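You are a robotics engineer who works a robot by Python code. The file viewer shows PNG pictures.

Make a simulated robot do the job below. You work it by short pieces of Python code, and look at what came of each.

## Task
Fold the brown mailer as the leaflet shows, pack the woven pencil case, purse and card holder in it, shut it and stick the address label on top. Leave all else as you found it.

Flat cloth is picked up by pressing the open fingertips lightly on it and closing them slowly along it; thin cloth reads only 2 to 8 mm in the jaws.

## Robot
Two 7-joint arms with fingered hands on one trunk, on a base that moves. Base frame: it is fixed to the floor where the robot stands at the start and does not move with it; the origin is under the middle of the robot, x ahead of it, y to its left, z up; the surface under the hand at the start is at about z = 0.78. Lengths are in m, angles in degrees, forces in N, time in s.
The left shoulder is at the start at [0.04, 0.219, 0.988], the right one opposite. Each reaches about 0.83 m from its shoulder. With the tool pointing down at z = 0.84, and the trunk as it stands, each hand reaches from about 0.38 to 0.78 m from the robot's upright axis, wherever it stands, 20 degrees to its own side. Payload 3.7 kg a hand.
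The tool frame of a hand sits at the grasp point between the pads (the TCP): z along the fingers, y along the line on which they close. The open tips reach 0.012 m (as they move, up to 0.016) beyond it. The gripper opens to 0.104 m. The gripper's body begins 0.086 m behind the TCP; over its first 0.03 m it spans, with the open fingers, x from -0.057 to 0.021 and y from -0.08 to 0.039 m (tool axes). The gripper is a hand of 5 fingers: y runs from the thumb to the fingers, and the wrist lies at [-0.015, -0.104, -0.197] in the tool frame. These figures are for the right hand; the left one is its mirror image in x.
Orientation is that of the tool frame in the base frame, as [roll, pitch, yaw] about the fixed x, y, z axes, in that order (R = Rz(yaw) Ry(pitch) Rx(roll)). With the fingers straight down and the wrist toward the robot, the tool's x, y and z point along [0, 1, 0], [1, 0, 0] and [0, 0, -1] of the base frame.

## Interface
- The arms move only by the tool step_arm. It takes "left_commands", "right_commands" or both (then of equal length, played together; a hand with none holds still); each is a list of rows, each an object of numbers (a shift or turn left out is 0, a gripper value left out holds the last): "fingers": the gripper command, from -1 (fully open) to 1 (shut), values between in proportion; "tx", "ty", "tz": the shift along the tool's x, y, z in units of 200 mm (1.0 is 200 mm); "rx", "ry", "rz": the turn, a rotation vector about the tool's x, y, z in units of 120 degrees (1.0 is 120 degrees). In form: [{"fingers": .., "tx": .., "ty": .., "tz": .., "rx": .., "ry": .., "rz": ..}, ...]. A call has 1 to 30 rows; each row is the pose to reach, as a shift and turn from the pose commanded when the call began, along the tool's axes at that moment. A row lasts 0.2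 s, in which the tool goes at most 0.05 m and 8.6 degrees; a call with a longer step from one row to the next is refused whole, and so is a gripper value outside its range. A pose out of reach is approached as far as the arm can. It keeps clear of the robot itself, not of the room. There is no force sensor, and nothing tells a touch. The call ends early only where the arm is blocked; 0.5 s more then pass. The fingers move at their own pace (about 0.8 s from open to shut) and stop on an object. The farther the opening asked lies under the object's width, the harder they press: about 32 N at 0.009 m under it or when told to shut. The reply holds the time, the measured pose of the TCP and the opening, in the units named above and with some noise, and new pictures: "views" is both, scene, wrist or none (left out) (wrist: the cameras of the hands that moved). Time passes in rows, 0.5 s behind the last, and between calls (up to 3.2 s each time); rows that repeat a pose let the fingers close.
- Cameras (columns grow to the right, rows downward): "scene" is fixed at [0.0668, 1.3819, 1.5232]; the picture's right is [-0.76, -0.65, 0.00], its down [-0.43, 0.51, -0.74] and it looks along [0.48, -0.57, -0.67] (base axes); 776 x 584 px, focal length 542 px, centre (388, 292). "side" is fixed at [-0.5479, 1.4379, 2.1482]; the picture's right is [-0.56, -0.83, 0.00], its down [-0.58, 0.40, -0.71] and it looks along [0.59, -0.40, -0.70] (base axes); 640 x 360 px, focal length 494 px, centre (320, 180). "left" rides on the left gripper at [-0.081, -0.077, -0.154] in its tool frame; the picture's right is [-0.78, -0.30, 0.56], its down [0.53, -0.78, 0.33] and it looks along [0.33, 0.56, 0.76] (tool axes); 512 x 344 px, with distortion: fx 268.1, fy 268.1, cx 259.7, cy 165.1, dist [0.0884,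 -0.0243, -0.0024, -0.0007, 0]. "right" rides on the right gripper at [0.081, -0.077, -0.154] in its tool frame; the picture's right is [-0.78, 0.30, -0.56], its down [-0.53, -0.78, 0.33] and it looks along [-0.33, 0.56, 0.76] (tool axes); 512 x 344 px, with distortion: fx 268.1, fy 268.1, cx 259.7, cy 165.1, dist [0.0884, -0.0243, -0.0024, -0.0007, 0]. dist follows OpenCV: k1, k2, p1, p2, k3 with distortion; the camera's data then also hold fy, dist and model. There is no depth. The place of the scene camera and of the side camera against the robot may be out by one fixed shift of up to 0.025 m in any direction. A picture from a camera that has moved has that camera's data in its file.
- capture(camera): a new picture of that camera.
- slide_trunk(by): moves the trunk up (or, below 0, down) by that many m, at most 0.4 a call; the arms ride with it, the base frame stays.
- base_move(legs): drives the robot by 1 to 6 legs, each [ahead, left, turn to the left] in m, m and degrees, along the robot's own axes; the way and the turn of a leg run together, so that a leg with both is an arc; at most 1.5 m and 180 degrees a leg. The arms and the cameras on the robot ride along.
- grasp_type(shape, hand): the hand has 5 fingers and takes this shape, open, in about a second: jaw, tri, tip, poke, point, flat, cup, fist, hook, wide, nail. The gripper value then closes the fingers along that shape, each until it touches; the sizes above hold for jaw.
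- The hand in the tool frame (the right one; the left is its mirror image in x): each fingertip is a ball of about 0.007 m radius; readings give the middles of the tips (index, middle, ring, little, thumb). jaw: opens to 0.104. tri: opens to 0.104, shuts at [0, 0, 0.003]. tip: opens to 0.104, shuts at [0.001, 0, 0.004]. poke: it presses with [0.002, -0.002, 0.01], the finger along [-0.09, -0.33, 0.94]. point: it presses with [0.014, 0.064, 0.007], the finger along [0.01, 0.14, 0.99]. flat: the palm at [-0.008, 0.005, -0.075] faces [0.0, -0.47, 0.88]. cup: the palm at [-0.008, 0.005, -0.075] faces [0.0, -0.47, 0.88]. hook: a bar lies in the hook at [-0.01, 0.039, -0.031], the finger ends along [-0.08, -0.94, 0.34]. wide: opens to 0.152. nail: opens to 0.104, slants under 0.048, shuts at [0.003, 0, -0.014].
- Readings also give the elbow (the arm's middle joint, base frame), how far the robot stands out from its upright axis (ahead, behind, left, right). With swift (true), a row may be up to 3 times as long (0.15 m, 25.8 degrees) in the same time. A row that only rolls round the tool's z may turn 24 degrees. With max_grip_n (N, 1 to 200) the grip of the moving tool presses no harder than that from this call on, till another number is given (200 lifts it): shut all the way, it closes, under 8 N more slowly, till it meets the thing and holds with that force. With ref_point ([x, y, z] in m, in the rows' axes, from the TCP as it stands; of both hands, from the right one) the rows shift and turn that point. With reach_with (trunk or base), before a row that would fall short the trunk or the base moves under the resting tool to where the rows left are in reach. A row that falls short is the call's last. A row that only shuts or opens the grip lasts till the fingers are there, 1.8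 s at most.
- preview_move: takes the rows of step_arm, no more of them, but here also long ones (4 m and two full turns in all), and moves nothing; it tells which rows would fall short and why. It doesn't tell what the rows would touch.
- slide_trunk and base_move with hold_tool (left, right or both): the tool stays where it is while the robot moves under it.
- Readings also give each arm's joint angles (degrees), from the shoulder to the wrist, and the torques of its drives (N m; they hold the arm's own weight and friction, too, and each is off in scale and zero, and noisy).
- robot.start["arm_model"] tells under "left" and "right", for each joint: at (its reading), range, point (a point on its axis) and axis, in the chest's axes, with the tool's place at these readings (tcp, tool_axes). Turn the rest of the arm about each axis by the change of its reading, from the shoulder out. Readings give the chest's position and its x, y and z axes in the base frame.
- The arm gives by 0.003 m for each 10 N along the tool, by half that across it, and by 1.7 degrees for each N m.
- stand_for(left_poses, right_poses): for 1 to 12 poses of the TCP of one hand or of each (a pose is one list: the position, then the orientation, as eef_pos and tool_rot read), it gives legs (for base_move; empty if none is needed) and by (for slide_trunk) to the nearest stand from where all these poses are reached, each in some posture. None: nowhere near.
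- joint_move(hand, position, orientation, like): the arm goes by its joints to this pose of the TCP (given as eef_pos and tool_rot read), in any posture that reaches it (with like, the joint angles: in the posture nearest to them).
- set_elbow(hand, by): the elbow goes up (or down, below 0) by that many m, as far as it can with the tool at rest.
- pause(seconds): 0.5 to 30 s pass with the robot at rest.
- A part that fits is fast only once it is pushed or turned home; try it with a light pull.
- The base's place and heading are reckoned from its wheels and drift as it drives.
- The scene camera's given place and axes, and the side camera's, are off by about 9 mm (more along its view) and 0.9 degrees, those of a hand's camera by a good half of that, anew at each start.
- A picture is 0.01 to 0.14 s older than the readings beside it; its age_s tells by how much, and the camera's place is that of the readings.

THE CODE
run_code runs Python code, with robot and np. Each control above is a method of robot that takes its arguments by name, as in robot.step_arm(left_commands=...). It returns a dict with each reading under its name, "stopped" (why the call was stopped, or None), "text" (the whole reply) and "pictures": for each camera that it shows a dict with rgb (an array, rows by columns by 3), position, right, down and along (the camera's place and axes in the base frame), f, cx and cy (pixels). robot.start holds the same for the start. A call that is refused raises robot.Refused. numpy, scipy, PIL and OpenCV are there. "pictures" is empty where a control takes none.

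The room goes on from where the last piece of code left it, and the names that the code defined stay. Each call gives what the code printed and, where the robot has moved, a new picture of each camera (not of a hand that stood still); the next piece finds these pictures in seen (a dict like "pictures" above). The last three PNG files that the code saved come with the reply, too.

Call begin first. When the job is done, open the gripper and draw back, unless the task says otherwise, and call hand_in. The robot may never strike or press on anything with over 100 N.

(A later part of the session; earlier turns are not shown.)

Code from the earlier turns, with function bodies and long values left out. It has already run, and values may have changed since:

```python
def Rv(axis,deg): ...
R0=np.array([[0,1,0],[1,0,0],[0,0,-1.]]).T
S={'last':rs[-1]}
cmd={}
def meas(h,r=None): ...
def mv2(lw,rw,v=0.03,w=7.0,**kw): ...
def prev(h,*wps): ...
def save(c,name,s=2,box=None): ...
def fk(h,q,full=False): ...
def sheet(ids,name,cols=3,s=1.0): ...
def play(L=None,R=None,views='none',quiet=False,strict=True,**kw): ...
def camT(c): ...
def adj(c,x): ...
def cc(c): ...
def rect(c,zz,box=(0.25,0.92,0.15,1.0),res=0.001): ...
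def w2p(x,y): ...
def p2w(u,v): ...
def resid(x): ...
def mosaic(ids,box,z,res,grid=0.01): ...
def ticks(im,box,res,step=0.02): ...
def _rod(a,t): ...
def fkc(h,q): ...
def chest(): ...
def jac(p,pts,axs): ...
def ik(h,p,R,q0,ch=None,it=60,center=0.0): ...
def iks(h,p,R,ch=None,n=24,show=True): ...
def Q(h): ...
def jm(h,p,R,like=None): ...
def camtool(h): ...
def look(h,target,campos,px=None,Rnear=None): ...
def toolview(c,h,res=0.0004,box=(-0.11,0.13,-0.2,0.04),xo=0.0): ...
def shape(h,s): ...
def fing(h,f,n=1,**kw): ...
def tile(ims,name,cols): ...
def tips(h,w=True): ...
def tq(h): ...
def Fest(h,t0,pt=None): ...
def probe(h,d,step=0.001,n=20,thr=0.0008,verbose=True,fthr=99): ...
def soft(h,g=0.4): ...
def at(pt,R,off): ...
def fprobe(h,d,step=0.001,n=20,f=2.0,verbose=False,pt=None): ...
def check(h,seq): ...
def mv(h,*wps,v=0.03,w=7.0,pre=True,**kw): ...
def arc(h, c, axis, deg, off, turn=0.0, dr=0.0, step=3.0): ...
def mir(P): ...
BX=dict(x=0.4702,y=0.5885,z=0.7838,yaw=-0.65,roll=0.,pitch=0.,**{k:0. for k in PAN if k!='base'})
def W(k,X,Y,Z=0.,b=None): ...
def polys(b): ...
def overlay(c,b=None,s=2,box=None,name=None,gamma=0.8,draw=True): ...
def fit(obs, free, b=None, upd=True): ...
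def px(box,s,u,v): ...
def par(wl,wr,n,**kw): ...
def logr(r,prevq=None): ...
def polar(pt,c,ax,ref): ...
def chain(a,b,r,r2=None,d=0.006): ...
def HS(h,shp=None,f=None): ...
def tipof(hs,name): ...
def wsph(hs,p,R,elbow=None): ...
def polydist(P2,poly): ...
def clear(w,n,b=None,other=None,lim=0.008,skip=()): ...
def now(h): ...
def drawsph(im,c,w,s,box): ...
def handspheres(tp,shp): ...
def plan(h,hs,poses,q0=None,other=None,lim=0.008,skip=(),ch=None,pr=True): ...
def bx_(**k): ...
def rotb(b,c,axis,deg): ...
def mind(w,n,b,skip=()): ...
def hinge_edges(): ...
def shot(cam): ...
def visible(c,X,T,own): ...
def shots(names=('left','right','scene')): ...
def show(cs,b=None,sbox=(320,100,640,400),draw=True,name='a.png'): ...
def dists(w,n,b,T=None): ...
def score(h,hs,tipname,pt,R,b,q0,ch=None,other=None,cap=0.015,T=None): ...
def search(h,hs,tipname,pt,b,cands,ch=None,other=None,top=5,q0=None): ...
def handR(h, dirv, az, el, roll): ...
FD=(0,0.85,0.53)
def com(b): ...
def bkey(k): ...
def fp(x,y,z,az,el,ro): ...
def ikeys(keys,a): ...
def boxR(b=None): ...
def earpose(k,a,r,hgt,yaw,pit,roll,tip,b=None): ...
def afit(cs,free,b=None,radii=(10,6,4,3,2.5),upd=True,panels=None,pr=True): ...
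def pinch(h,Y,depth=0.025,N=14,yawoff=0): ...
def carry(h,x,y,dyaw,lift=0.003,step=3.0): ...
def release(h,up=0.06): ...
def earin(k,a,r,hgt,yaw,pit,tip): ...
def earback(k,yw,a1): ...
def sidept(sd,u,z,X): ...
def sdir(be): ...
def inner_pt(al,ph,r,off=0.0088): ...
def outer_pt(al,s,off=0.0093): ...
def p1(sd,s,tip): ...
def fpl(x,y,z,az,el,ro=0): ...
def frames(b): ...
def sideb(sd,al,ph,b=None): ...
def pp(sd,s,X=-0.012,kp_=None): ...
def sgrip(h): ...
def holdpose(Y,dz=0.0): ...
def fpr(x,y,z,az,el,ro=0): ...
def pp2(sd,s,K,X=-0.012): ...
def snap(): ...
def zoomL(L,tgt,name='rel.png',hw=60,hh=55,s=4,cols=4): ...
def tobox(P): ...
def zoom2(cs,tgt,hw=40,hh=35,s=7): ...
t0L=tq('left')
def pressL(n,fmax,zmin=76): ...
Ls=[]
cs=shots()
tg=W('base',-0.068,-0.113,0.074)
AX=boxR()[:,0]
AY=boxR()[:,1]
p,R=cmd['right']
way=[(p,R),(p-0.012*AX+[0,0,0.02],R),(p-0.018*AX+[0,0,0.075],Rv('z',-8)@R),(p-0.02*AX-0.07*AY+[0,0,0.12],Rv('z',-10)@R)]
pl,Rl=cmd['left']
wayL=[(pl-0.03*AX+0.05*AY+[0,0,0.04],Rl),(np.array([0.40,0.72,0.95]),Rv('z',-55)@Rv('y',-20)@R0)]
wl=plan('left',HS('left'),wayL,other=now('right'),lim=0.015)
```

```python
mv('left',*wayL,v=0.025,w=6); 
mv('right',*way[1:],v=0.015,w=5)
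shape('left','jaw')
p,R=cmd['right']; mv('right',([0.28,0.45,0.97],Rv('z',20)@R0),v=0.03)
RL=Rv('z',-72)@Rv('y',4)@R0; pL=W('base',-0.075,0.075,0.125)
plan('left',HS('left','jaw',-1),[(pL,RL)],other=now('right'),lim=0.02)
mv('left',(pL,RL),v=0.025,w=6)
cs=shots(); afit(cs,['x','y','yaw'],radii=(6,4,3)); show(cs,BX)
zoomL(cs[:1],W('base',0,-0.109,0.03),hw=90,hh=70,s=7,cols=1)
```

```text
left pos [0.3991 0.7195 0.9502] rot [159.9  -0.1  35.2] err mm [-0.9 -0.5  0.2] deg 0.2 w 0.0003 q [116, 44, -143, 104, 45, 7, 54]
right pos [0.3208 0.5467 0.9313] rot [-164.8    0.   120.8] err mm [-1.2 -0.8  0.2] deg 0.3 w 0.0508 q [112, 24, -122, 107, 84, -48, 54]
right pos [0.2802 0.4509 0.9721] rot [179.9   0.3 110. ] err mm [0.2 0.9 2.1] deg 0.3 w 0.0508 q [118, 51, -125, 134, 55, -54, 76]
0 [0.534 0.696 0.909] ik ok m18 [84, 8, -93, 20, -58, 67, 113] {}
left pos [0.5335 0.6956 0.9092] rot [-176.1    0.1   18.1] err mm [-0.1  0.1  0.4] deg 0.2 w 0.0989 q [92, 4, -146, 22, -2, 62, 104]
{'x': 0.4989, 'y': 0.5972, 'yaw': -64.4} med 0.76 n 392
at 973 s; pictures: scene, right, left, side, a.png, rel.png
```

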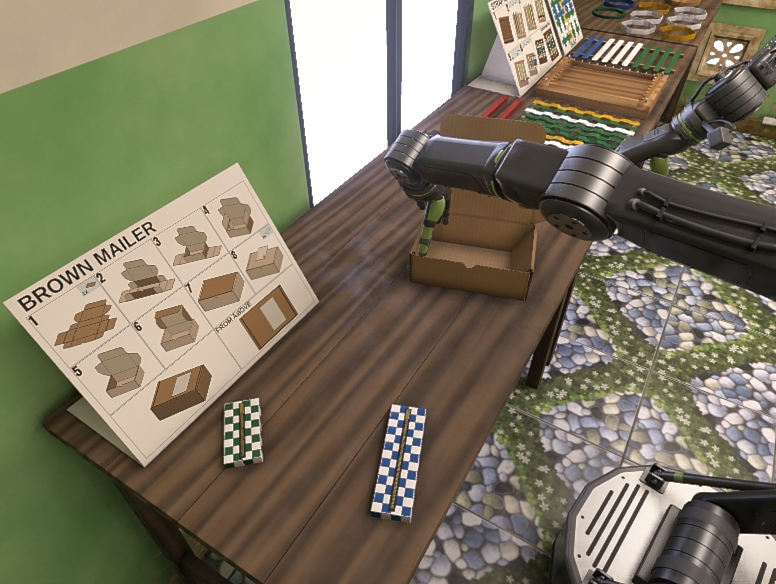

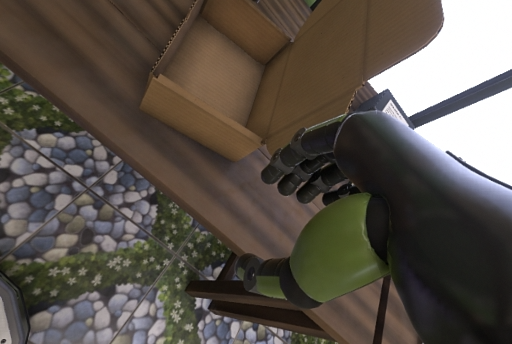

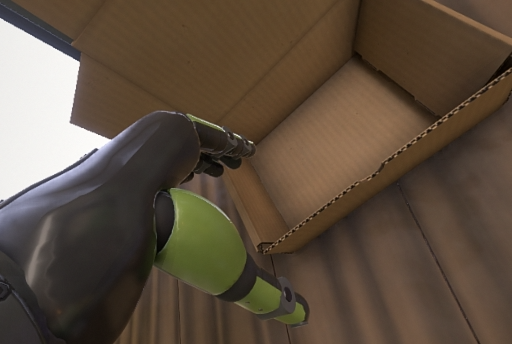

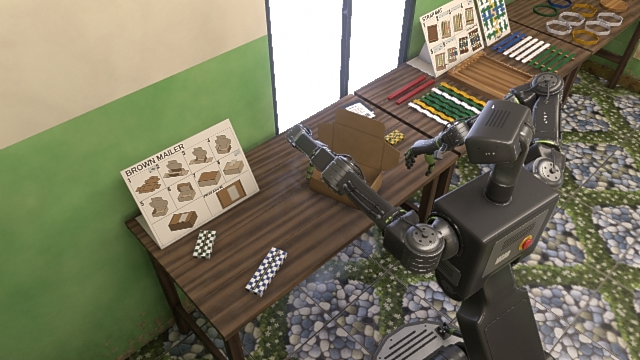

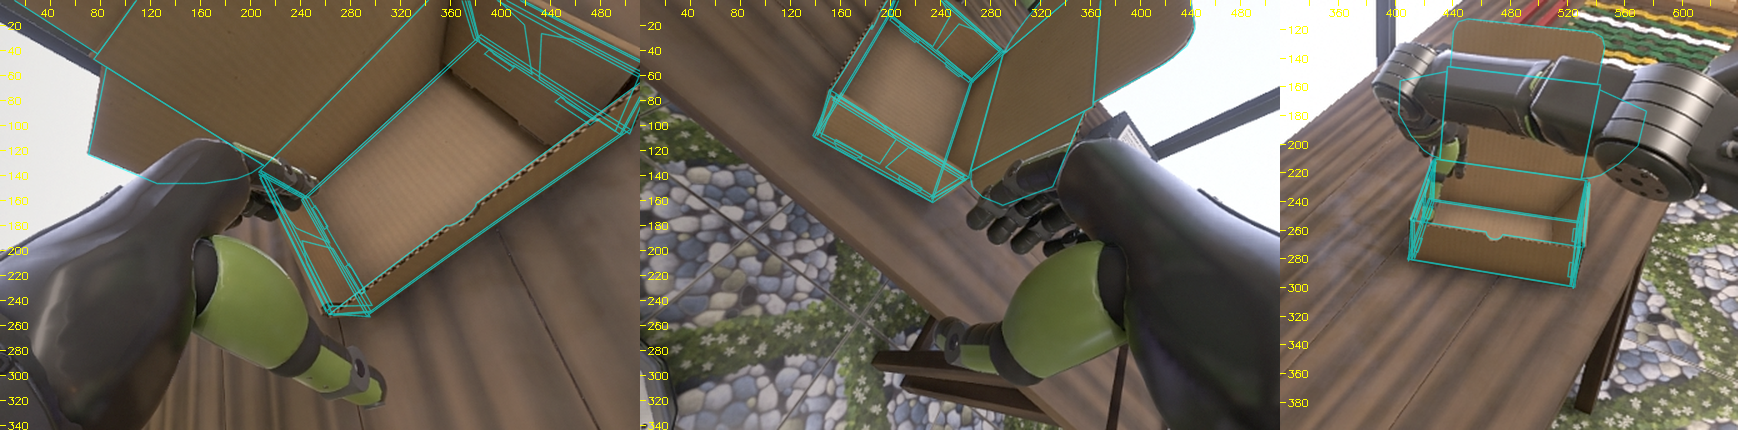

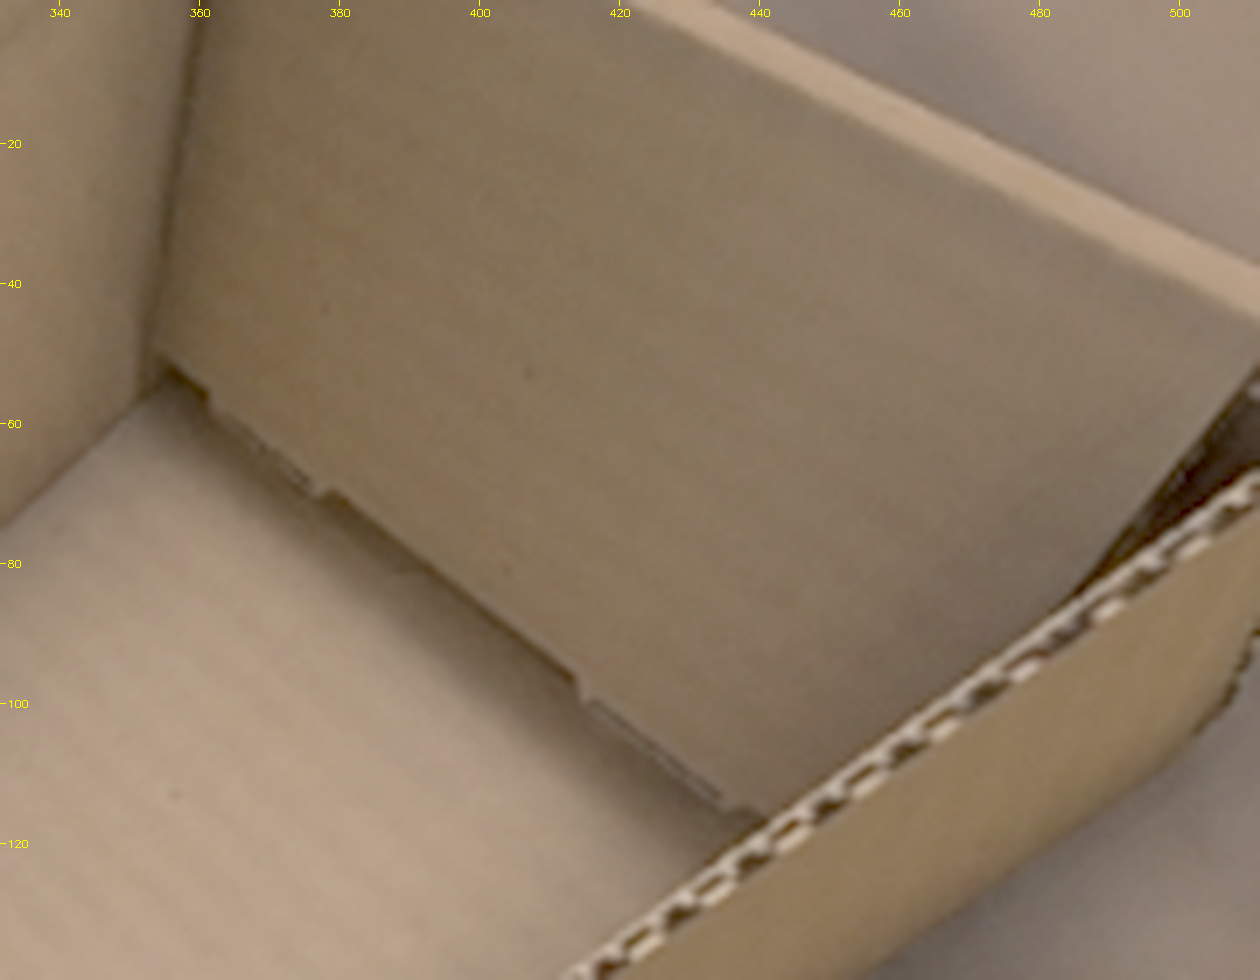

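```python
b=afit(cs,['x','y','yaw','oR','pR','dR'],b=dict(BX,oR=91,pR=155,dR=-20),radii=(6,4,3,2.5)); show(cs,BX)
AX=boxR()[:,0]; AY=boxR()[:,1]; Rb,tb_=frames(BX)['base']
hsF=HS('right','flat',-1); FDn=np.array(FD)/np.linalg.norm(FD); print(FDn); Nn=np.array([0,-FDn[2],FDn[1]])
for nm in dict.fromkeys(hsF[1]):
    if nm in('cam','wrist'): continue
    s=hsF[0][hsF[1]==nm]; print(nm,'x %.0f..%.0f'%(s[:,0].min()*1e3,s[:,0].max()*1e3),'along %.0f..%.0f'%((s[:,:3]@FDn).min()*1e3,(s[:,:3]@FDn).max()*1e3),'under %.1f..%.1f'%(((s[:,:3]@Nn+s[:,3])*1e3).min(),((s[:,:3]@Nn+s[:,3])*1e3).max()))
```

```text
{'x': 0.4985, 'y': 0.597, 'yaw': -64.2, 'oR': 91.1, 'pR': 148.2, 'dR': -63.2} med 0.71 n 422
[0.     0.8486 0.5291]
index1 x 10..11 along -17..28 under -71.3..-68.4
index2 x 11..12 along 28..53 under -71.3..-68.5
index3 x 12..12 along 53..63 under -68.5..-65.9
indexT x 12..12 along 68..68 under -64.6..-64.6
middle1 x -10..-10 along -15..35 under -70.3..-68.6
middle2 x -11..-10 along 35..63 under -70.3..-68.3
middle3 x -11..-11 along 63..74 under -68.3..-66.4
middleT x -11..-11 along 80..80 under -65.5..-65.5
ring1 x -30..-28 along -20..27 under -69.9..-67.2
ring2 x -32..-30 along 27..54 under -67.2..-66.0
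ring3 x -32..-32 along 54..65 under -66.0..-65.5
ringT x -32..-32 along 71..71 under -65.2..-65.2
little1 x -50..-45 along -29..10 under -71.3..-68.9
little2 x -53..-50 along 10..32 under -68.9..-66.0
little3 x -55..-53 along 32..41 under -66.0..-64.2
littleT x -55..-55 along 45..45 under -63.4..-63.4
thumb1 x 4..30 along -71..-31 under -57.9..-47.3
thumb2 x 30..36 along -31..3 under -61.3..-59.9
thumb3 x 36..39 along 3..19 under -62.4..-61.3
thumbT x 40..40 along 24..24 under -62.8..-62.8
palm x -45..10 along -106..-22 under -70.2..-53.3
at 973 s; pictures: a.png
```

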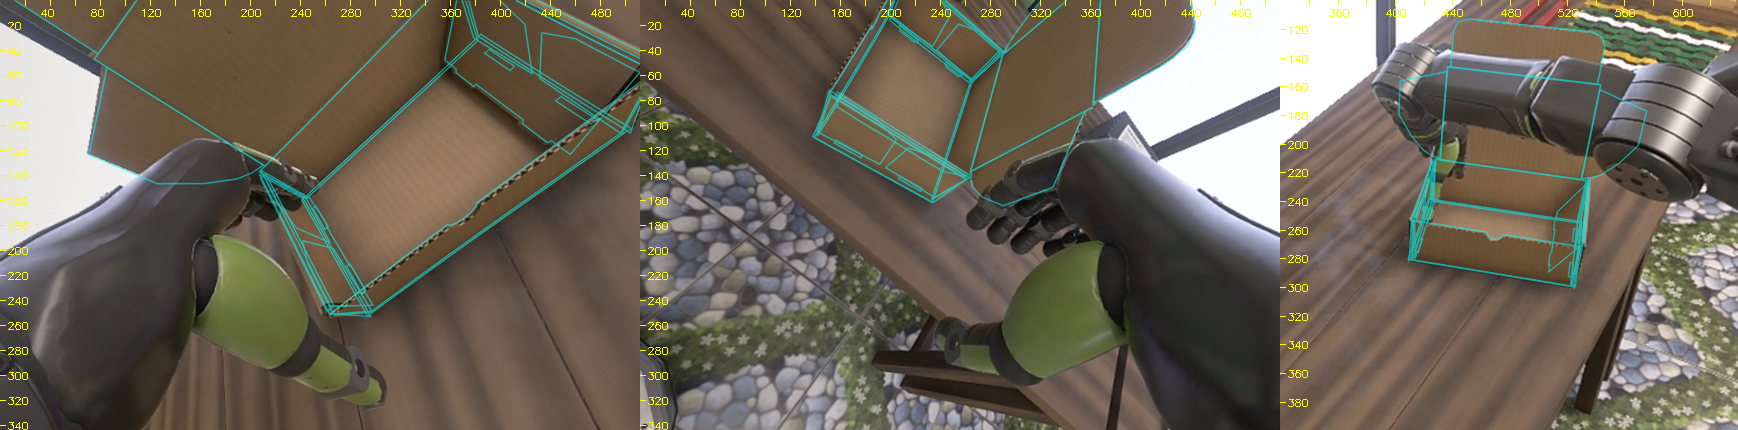

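```python
BX.update(dR=-22,pR=153)
shape('right','flat'); S['last']=robot.pause(seconds=1.5)
hsF=HS('right'); ptF=np.array([-0.012,0,0])+0.045*FDn-0.068*Nn
RF=handR('right',FD,BX['yaw']+90,10,0)
def flatpose(z): return at(W('base',-0.005,-(0.1175-0.008),z),RF,ptF),RF
plan('right',hsF,[cmd['right'],flatpose(0.13),flatpose(0.09),flatpose(0.074)],other=now('left'),lim=0.01)
mv('right',flatpose(0.13),v=0.025,w=6); mv('right',flatpose(0.09),v=0.015); soft('right')
cs=shots(); show(cs,BX,draw=False)
```

```text
0 [0.28 0.45 0.97] ik ok m10 [88, 56, -91, 134, 54, -70, 63] {}
1 [0.342 0.54  0.855] ik ok m25 [52, 42, -84, 119, 2, -54, 71] {}
2 [0.342 0.54  0.815] ik ok m31 [42, 40, -79, 113, -4, -50, 67] {'sR:littleT': 8, 'sR:little3': 10, 'iR:littleT': 9}
3 [0.342 0.54  0.799] ik ok m33 [37, 39, -75, 111, -5, -48, 65] {'eFR:middle2': 10, 'eFR:index2': 5, 'eFR:index3': 7, 'eBR:little2': 5, 'eBR:littleT': -2, 'eBR:little3': 0, 'oR:middle1': 3, 'oR:middle2': 2, 'oR:index1': 10, 'oR:index2': 5, 'oR:little2': 3, 'oR:ring2': 6, 'oR:little3': -1, 'oR:index3': 10, 'oR:thumbT': 7, 'oR:littleT': 0, 'sR:middle1': 0, 'sR:middle2': -4, 'sR:index1': 9, 'sR:index2': -1, 'sR:little2': 2, 'sR:ring2': 0, 'sR:little3': -5, 'sR:ring1': 10, 'sR:index3': 4, 'sR:thumbT': 7, 'sR:littleT': -6, 'sR:ring3': 5, 'iR:middle1': 2, 'iR:middle2': -4, 'iR:index2': -1, 'iR:middle3': 9, 'iR:little2': 4, 'iR:ring2': 0, 'iR:little3': -4, 'iR:index3': 2, 'iR:littleT': -7, 'iR:ring3': 3}
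right pos [0.342  0.5406 0.8536] rot [158.7   0.2 115.9] err mm [ 0.1  0.3 -1. ] deg 0.7 w 0.0 q [84, 38, -120, 121, -1, -55, 101]
right pos [0.3414 0.5408 0.8129] rot [158.6   0.2 115.8] err mm [-0.5  0.5 -1.7] deg 0.6 w 0.0 q [78, 36, -120, 116, -8, -54, 103]
at 979 s; pictures: scene, right, side, a.png
```

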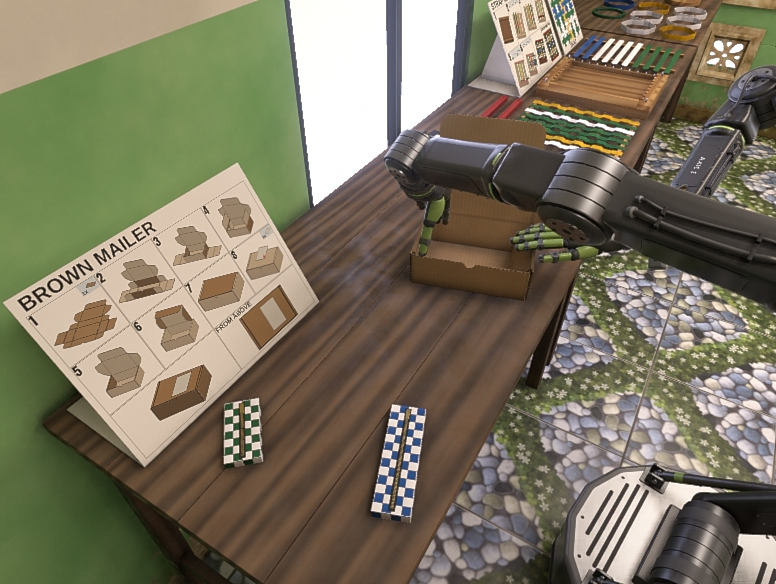

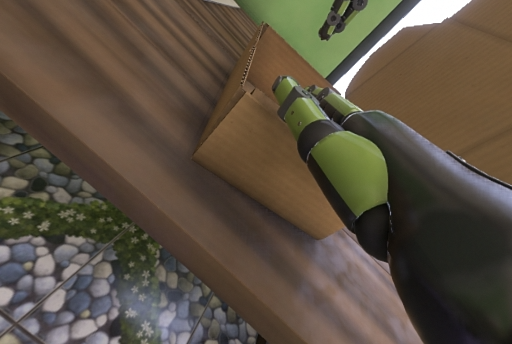

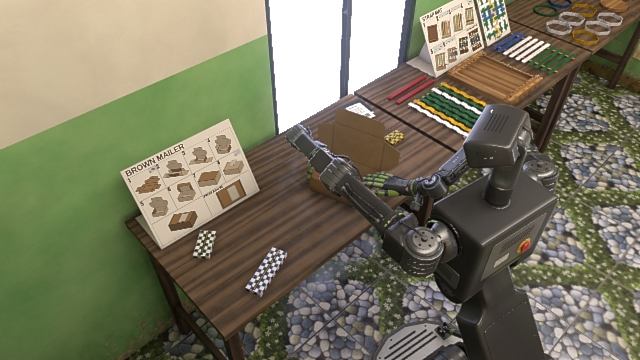

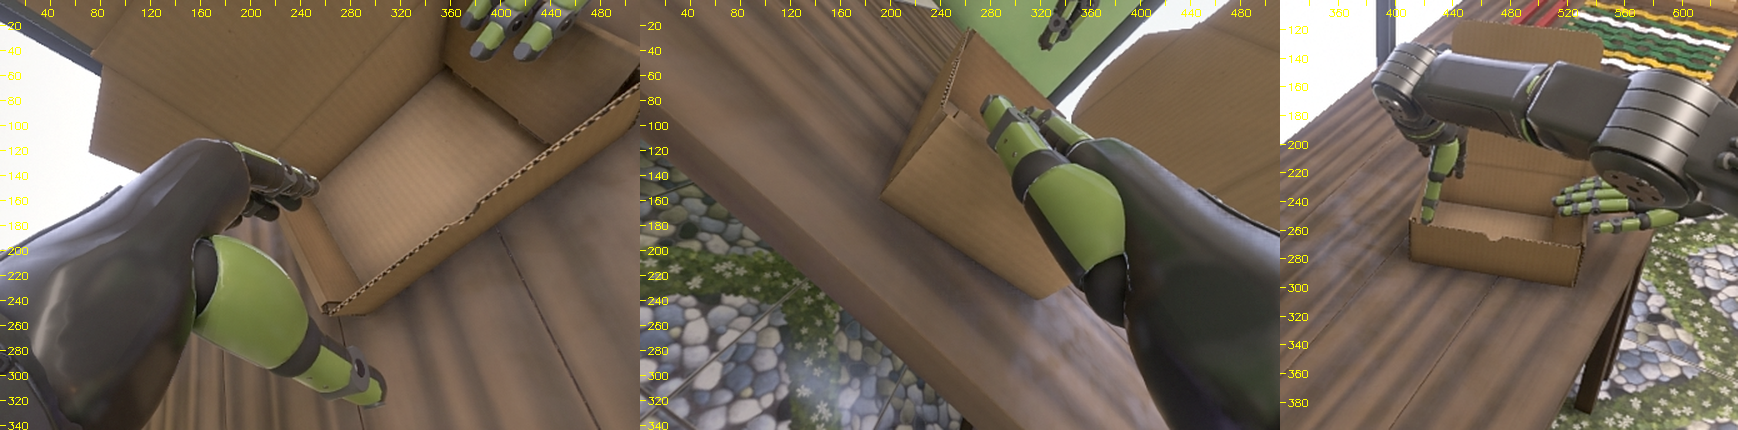

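```python
mv('right',(cmd['right'][0]+[0,0,-0.001],None),quiet=True); t0R=tq('right'); L=[shot('left')]
def pressR(n,fmax,step=0.002):
    for i in range(n):
        mv('right',(cmd['right'][0]+[0,0,-step],None),quiet=True); p,R=meas('right'); P=p+R@ptF; F=boxR().T@Fest('right',t0R,P); print(np.round(F,1),tobox(P),np.round(tips('right')[:,2]-0.784,4))
        if F[2]>fmax: break
pressR(16,12); L.append(shot('left'))
pressR(12,25); L.append(shot('left'))
zoomL(L,W('base',0,-0.109,0.03),hw=90,hh=70,s=3.5,cols=3)
```

```text
[ 0.1 -0.2  0.2] [-6.1  7.  87.6] [0.0866 0.0853 0.0871 0.0897 0.0932]
[-0.  -0.2  0.2] [-6.6  8.8 86. ] [0.085  0.0837 0.0855 0.0881 0.0916]
[ 0.2 -0.3  0.3] [-5.7  7.3 83.7] [0.0827 0.0814 0.0832 0.0858 0.0893]
[-0.5  0.8 -0.4] [-6.1  7.  81.5] [0.0805 0.0792 0.0809 0.0835 0.0872]
[-0.5  3.6 -1.5] [-4.8  9.2 80.6] [0.0797 0.0784 0.0801 0.0826 0.0864]
[-0.6  3.6 -0.9] [-5.9  7.8 78.6] [0.0776 0.0763 0.0781 0.0818 0.0842]
[-0.1  1.5  1.7] [-4.1  9.2 76.2] [0.0752 0.074  0.0757 0.0795 0.0818]
[-0.3  0.8  3.5] [-4.6  8.5 76.2] [0.0753 0.0742 0.0759 0.0812 0.0816]
[-0.1  4.2  4. ] [-6.   8.9 74.1] [0.0742 0.0723 0.0741 0.0794 0.0791]
[-0.1  4.9  5.6] [-6.5  8.9 75.4] [0.0737 0.0737 0.0754 0.0807 0.0804]
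[0.5 2.  9.7] [-6.1  9.2 74.2] [0.0725 0.0726 0.0744 0.0774 0.0788]
[ 0.6  4.9 10.3] [-6.5 10.2 73.3] [0.0732 0.0719 0.0737 0.0778 0.0777]
[ 0.3  2.5 13.8] [-5.9  8.7 72.7] [0.0727 0.0715 0.0733 0.0774 0.0768]
[ 0.6  3.4 14.3] [-6.9 10.1 71.3] [0.0704 0.0684 0.072  0.0757 0.0753]
[ 0.8  3.6 15.8] [-7.3 10.  71.5] [0.0743 0.0703 0.0723 0.0741 0.0753]
[ 0.1  2.9 17.5] [-6.6  9.3 70.4] [0.0701 0.0694 0.0713 0.0751 0.0743]
[ 0.6  3.9 18.9] [-6.2  9.9 67.8] [0.0677 0.0677 0.0687 0.0745 0.0716]
[-0.3  3.7 21.4] [-6.  11.2 68.8] [0.0719 0.0688 0.0697 0.0713 0.0713]
[ 0.2  3.5 23.2] [-5.6 10.1 69.1] [0.0678 0.07   0.0702 0.0717 0.0715]
[ 0.3  3.4 25.4] [-7.1  9.6 69.3] [0.068  0.0698 0.0704 0.0735 0.0721]
at 991 s; pictures: scene, right, side, rel.png
```

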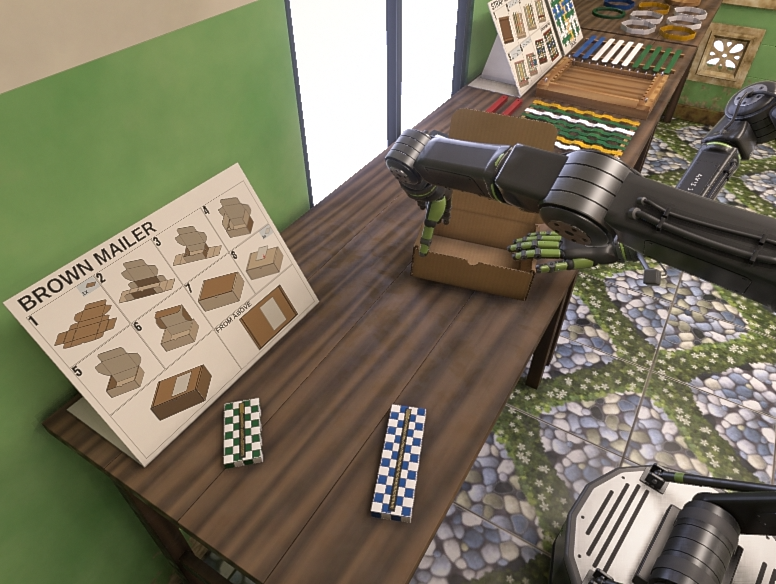

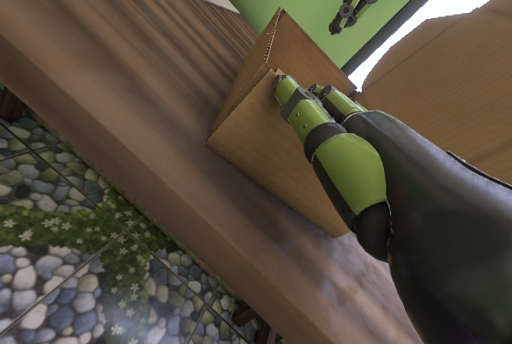

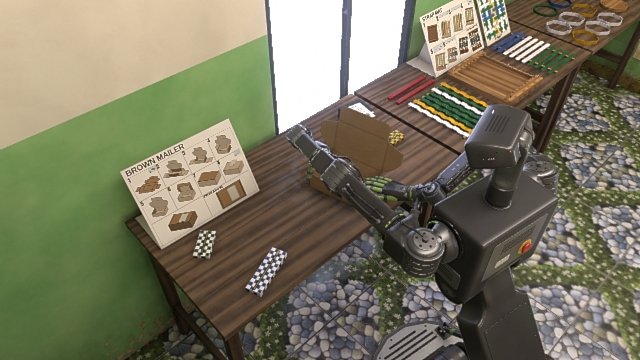

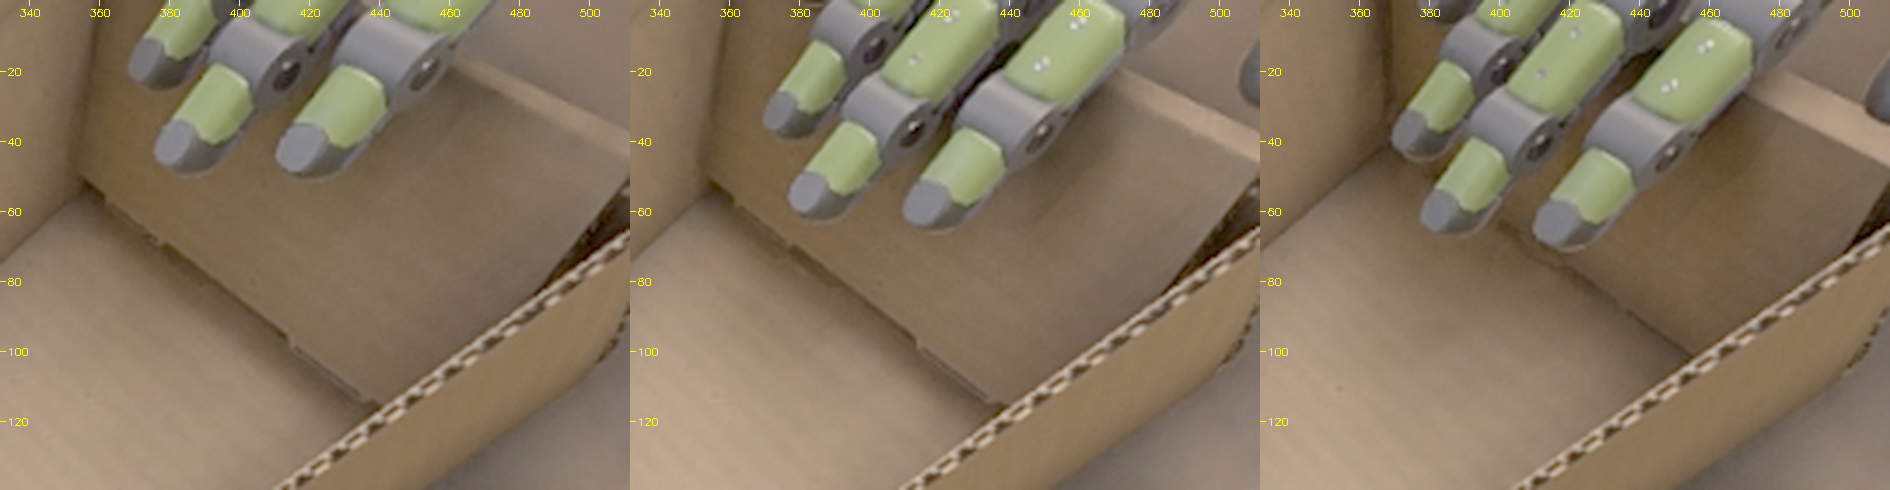

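```python
L=L[-1:]
for i in range(3):
    mv('right',(cmd['right'][0]+0.002*AY,None),quiet=True); p,R=meas('right'); P=p+R@ptF; print(np.round(boxR().T@Fest('right',t0R,P),1),tobox(P))
L.append(shot('left'))
pressR(4,31); L.append(shot('left'))
zoomL(L,W('base',0,-0.109,0.03),hw=90,hh=70,s=3.5,cols=3)
```

```text
[ 0.8  2.5 26.6] [-7.4 13.9 68.7]
[ 0.3  4.4 27. ] [-6.7 15.9 69.4]
[-0.6  2.  26.7] [-6.8 16.2 70.1]
[-0.1  1.8 27.8] [-6.8 16.9 68. ] [0.0679 0.0688 0.0693 0.0723 0.0712]
[-0.   1.5 29.4] [-6.8 16.6 67.9] [0.0651 0.0689 0.0694 0.0722 0.0714]
[-0.3  1.6 31.4] [-8.4 16.1 68.9] [0.0689 0.0701 0.0702 0.0728 0.0706]
at 996 s; pictures: scene, right, side, rel.png
```

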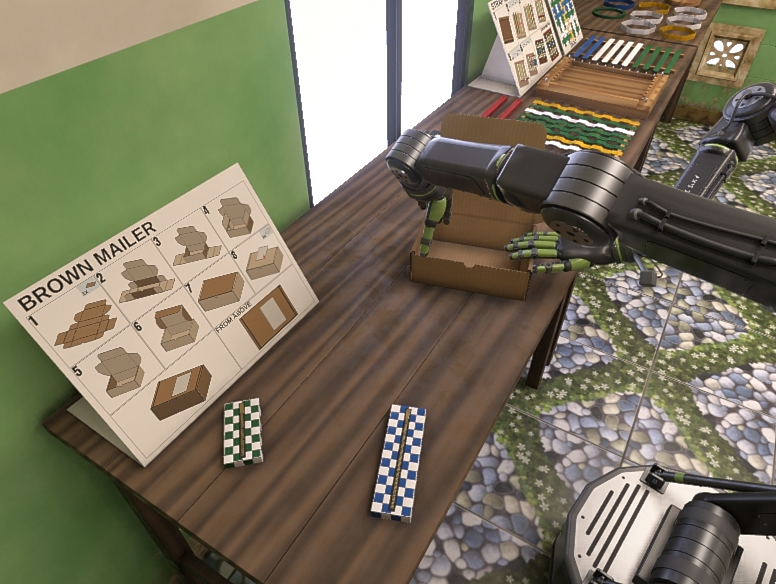

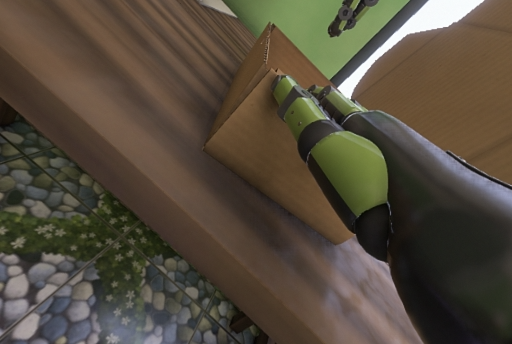

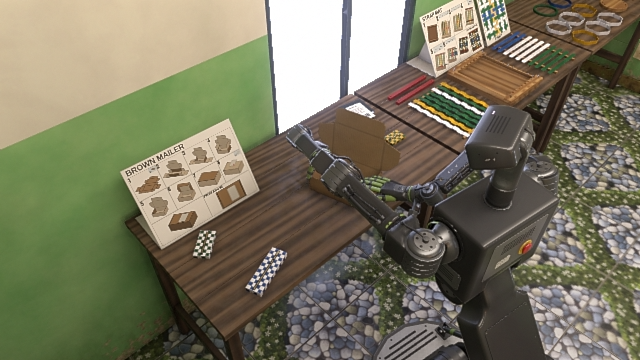

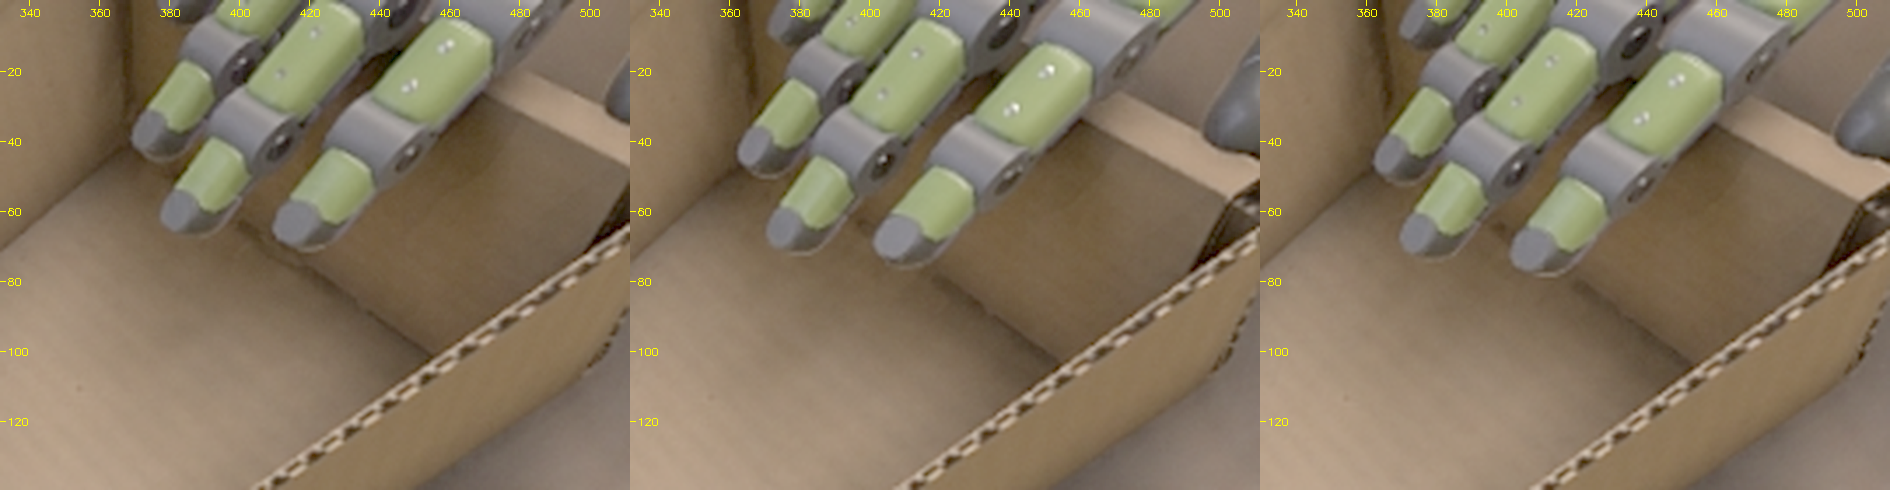

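```python
S['last']=robot.pause(seconds=2.0)
L=[shot('left')]
p,R=cmd['right']; pm=meas('right')[0]
mv('right',(pm+[0,0,0.004],R),v=0.005,quiet=True); mv('right',(pm+[0,0,0.02],R),v=0.008,quiet=True); L.append(shot('left'))
mv('right',(pm+[0,0,0.07]-0.04*AY,R),v=0.02)
cs=shots(); L.append(cs[0]); afit(cs,['x','y','yaw','oR','pR'],b=dict(BX,pR=163),radii=(8,5,3,2.5)); show(cs,BX)
zoomL(L,W('base',0,-0.109,0.03),hw=90,hh=70,s=3.5,cols=3)
```

```text
right pos [0.3149 0.5273 0.8607] rot [158.5   0.2 115.8] err mm [-1.5 -1.7  1. ] deg 0.3 w 0.0002 q [83, 42, -120, 126, -3, -58, 100]
{'x': 0.5008, 'y': 0.5926, 'yaw': -66.8, 'oR': 92.7, 'pR': 161.7} med 0.50 n 432
at 1002 s; pictures: scene, right, side, a.png, rel.png
```

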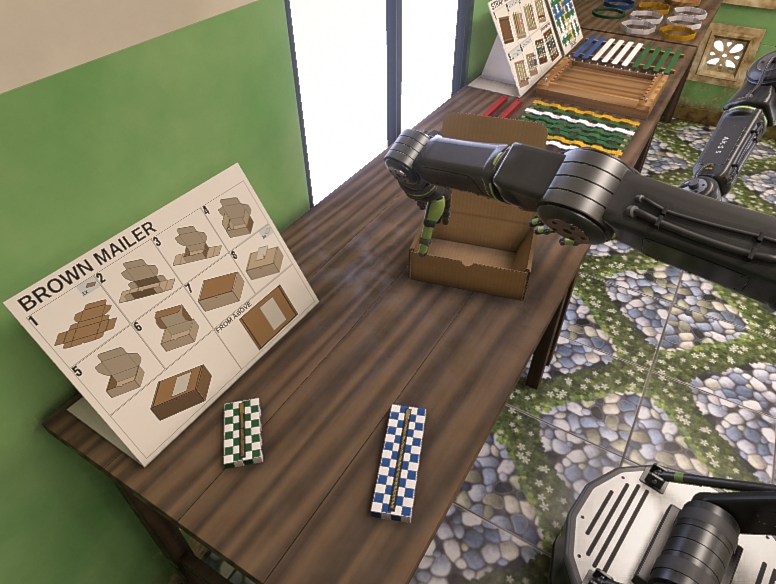

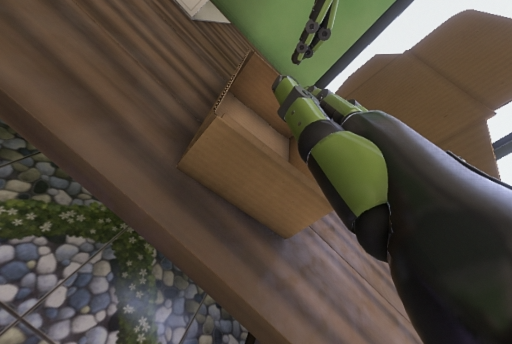

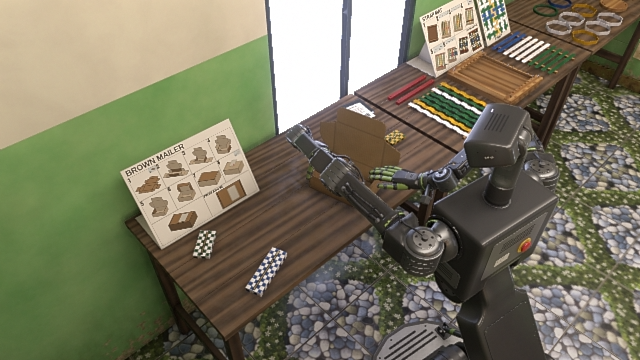

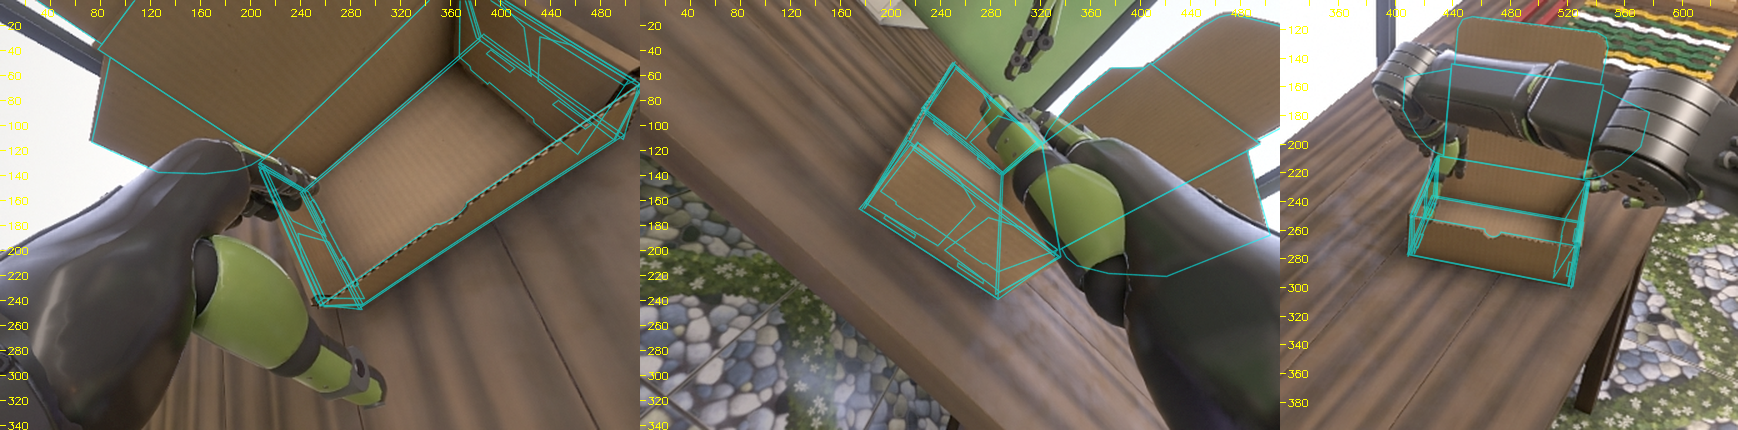

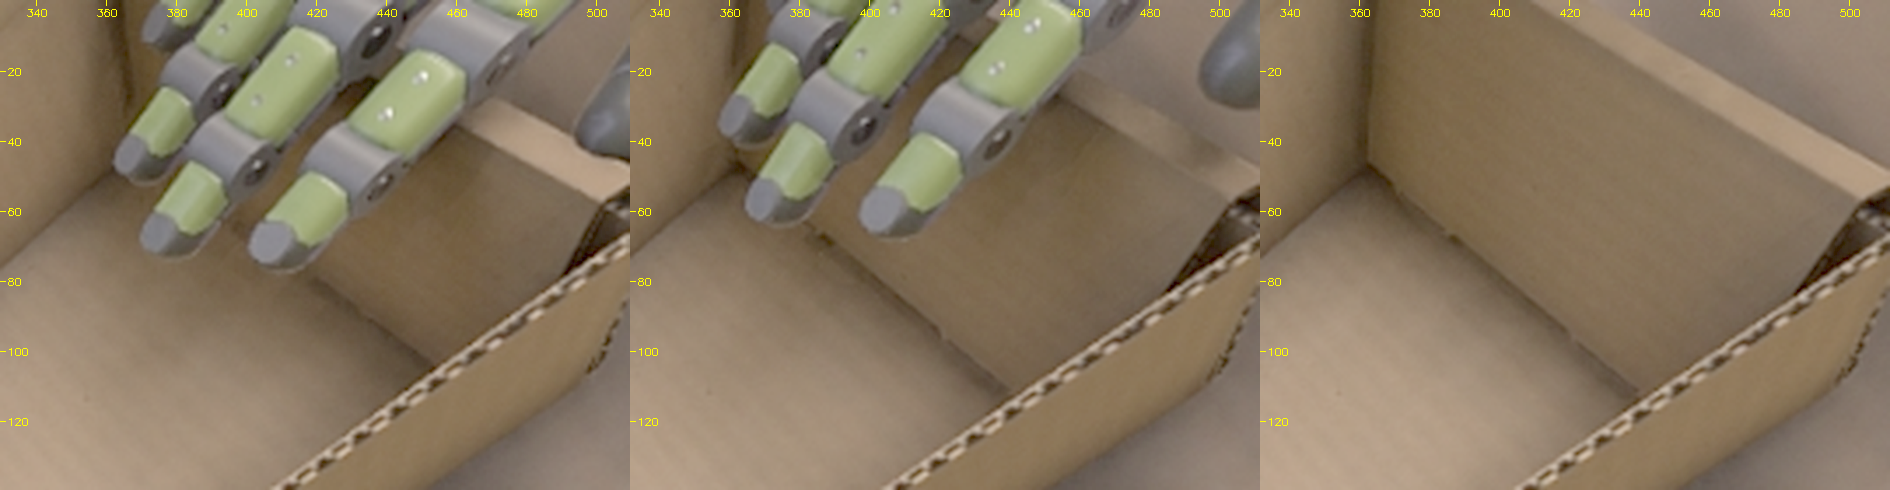

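```python
AX=boxR()[:,0]; AY=boxR()[:,1]; Rb,tb_=frames(BX)['base']
mv('right',(cmd['right'][0]+[0,0,0.05],None),v=0.025,quiet=True); shape('right','jaw')
Rg=boxR()@Rv('z',90)@Rv('y',6)@R0
pg=at(W('base',-0.012,-(0.1175-0.007),0.027),Rg,[0,0,0.0035])
hsj=HS('right','jaw',-0.1)
plan('right',hsj,[cmd['right'],(pg+[0,0,0.10]-0.01*AX,Rg),(pg+[0,0,0.05],Rg),(pg,Rg)],other=now('left'),lim=0.012)
mv('right',(pg+[0,0,0.10]-0.01*AX,Rg,-0.1),v=0.025,w=6); 
print(clear(*now('right'),lim=0.03))
mv('right',(pg+[0,0,0.05],Rg),(pg,Rg),v=0.015); print(clear(*now('right'),lim=0.02))
L=[]; snap()
for f in (0.3,0.5,0.6): fing('right',f,2)
snap(); fing('right',0.72,3); snap()
zoomL(L,W('base',0,-0.109,0.03),hw=90,hh=70,s=3.5,cols=3)
```

```text
0 [0.316 0.529 0.91 ] ik ok m13 [65, 47, -90, 131, 9, -62, 74] {}
1 [0.391 0.569 0.914] ik ok m45 [80, 25, -86, 97, 57, -70, 51] {}
2 [0.395 0.56  0.864] ik ok m48 [72, 26, -84, 94, 50, -67, 49] {}
3 [0.395 0.56  0.814] ik ok m47 [64, 24, -82, 90, 44, -64, 46] {'iR:indexT': 8, 'iR:ringT': 11, 'iR:middleT': 8}
right pos [0.3908 0.5695 0.9143] rot [-173.8    0.2  113.3] err mm [-0.1  0.1  0. ] deg 0.3 w 0.0552 q [107, 20, -121, 97, 72, -46, 64]
{}
right pos [0.3962 0.5612 0.8137] rot [-173.8    0.1  113.3] err mm [ 1.3  1.  -0.6] deg 0.2 w 0.0551 q [96, 17, -126, 91, 60, -39, 71]
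{'base:middle3': 18, 'base:ringT': 19, 'base:middleT': 16, 'base:indexT': 15, 'base:index3': 19, 'oR:thumbT': 19, 'oR:thumb1': 18, 'oR:thumb3': 19, 'oR:thumb2': 18, 'sR:thumb1': 19, 'sR:thumb2': 19, 'iR:middle3': 15, 'iR:ringT': 12, 'iR:middleT': 10, 'iR:indexT': 10, 'iR:little3': 19, 'iR:index3': 14, 'iR:littleT': 18, 'iR:ring3': 17, 'table:indexT': 19, 'table:middleT': 19}
w 0.0551 tips y [ 35.3  34.9  36.   38.1 -35.6] z [  3.7   3.3   0.1 -11.9   2.2] box u [ 43.6  43.3  44.8  48.2 -26.7]
right pos [0.3962 0.5612 0.8137] rot [-173.8    0.1  113.3] err mm [ 1.3  1.  -0.6] deg 0.2 w 0.0551 q [96, 17, -126, 91, 60, -39, 71]
w 0.0175 tips y [13.1 14.2 12.2 13.9 -8.7] z [  2.9   3.3  -0.3 -11.7   1.2] box u [21.6 22.6 21.  23.9  0.1]
right pos [0.3962 0.561  0.8134] rot [-173.8    0.1  113.2] err mm [ 1.3  0.8 -0.9] deg 0.2 w 0.0175 q [96, 17, -126, 91, 60, -39, 71]
w 0.0117 tips y [ 12.6  11.8  10.8  10.4 -11.1] z [  4.1   2.8   0.  -12.3   1.7] box u [21.1 20.5 19.8 20.7 -2.2]
right pos [0.3963 0.5611 0.8138] rot [-173.9    0.1  113.3] err mm [ 1.4  0.9 -0.5] deg 0.2 w 0.0117 q [96, 18, -126, 91, 60, -39, 71]
at 1013 s; pictures: scene, right, side, rel.png
```

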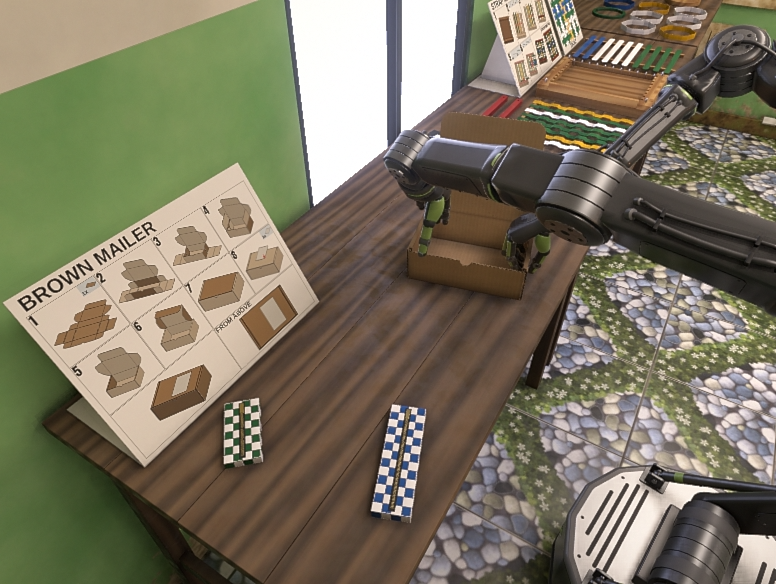

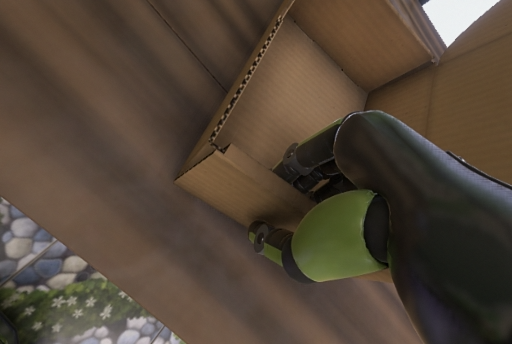

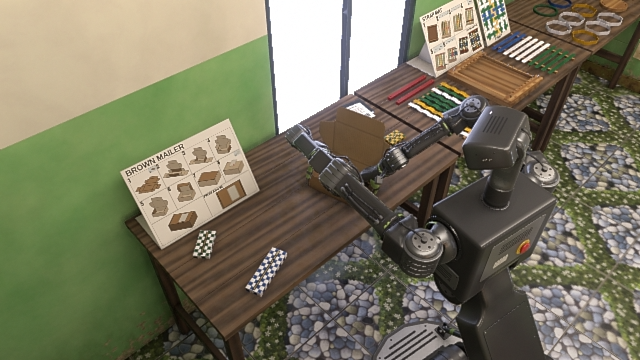

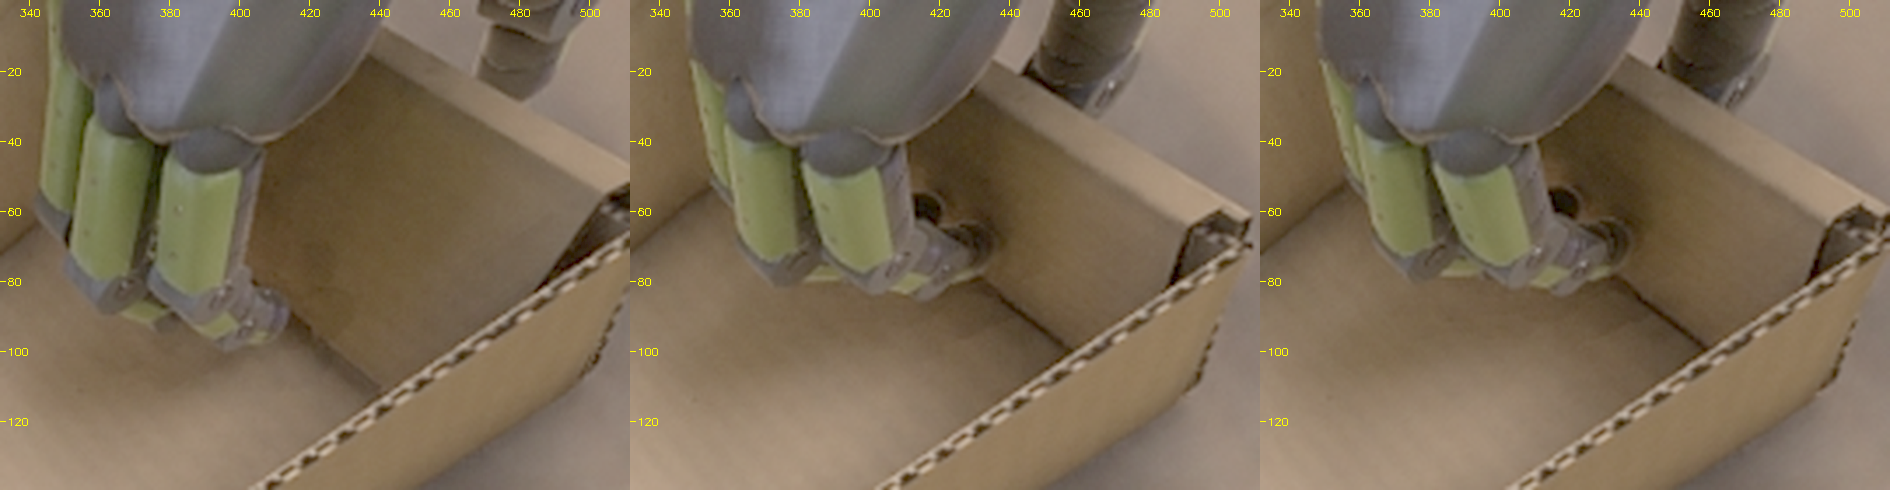

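```python
L=[]; fing('right',0.85,3); snap()
fing('right',0.65,3); fing('right',0.5,3); snap()
fing('right',0.0,3); S['last']=robot.pause(seconds=1.0); snap()
zoomL(L,W('base',0,-0.109,0.03),hw=90,hh=70,s=3.5,cols=3)
```

```text
w 0.0104 tips y [11.6 10.8 10.6  9.2 -9.8] z [  2.7   3.1   0.4 -11.4   2. ] box u [20.2 19.4 19.5 19.4 -1. ]
right pos [0.3963 0.561  0.8136] rot [-173.9    0.1  113.3] err mm [ 1.4  0.8 -0.7] deg 0.2 w 0.0104 q [96, 18, -126, 91, 60, -39, 71]
w 0.0251 tips y [ 18.9  20.6  20.7  22.1 -20.1] z [  3.9   3.4   0.2 -12.4   3.2] box u [ 27.1  28.9  29.4  32.2 -11.5]
right pos [0.3961 0.561  0.8136] rot [-173.8    0.1  113.3] err mm [ 1.2  0.8 -0.7] deg 0.2 w 0.0251 q [96, 17, -126, 91, 60, -39, 71]
w 0.0504 tips y [ 34.   33.3  33.5  35.1 -32.6] z [  4.3   4.5   0.1 -13.    2.9] box u [ 42.1  41.4  42.1  45.1 -23.9]
right pos [0.3961 0.561  0.8136] rot [-173.8    0.1  113.3] err mm [ 1.2  0.8 -0.7] deg 0.2 w 0.0504 q [96, 17, -126, 91, 60, -39, 71]
at 1019 s; pictures: scene, right, side, rel.png
```

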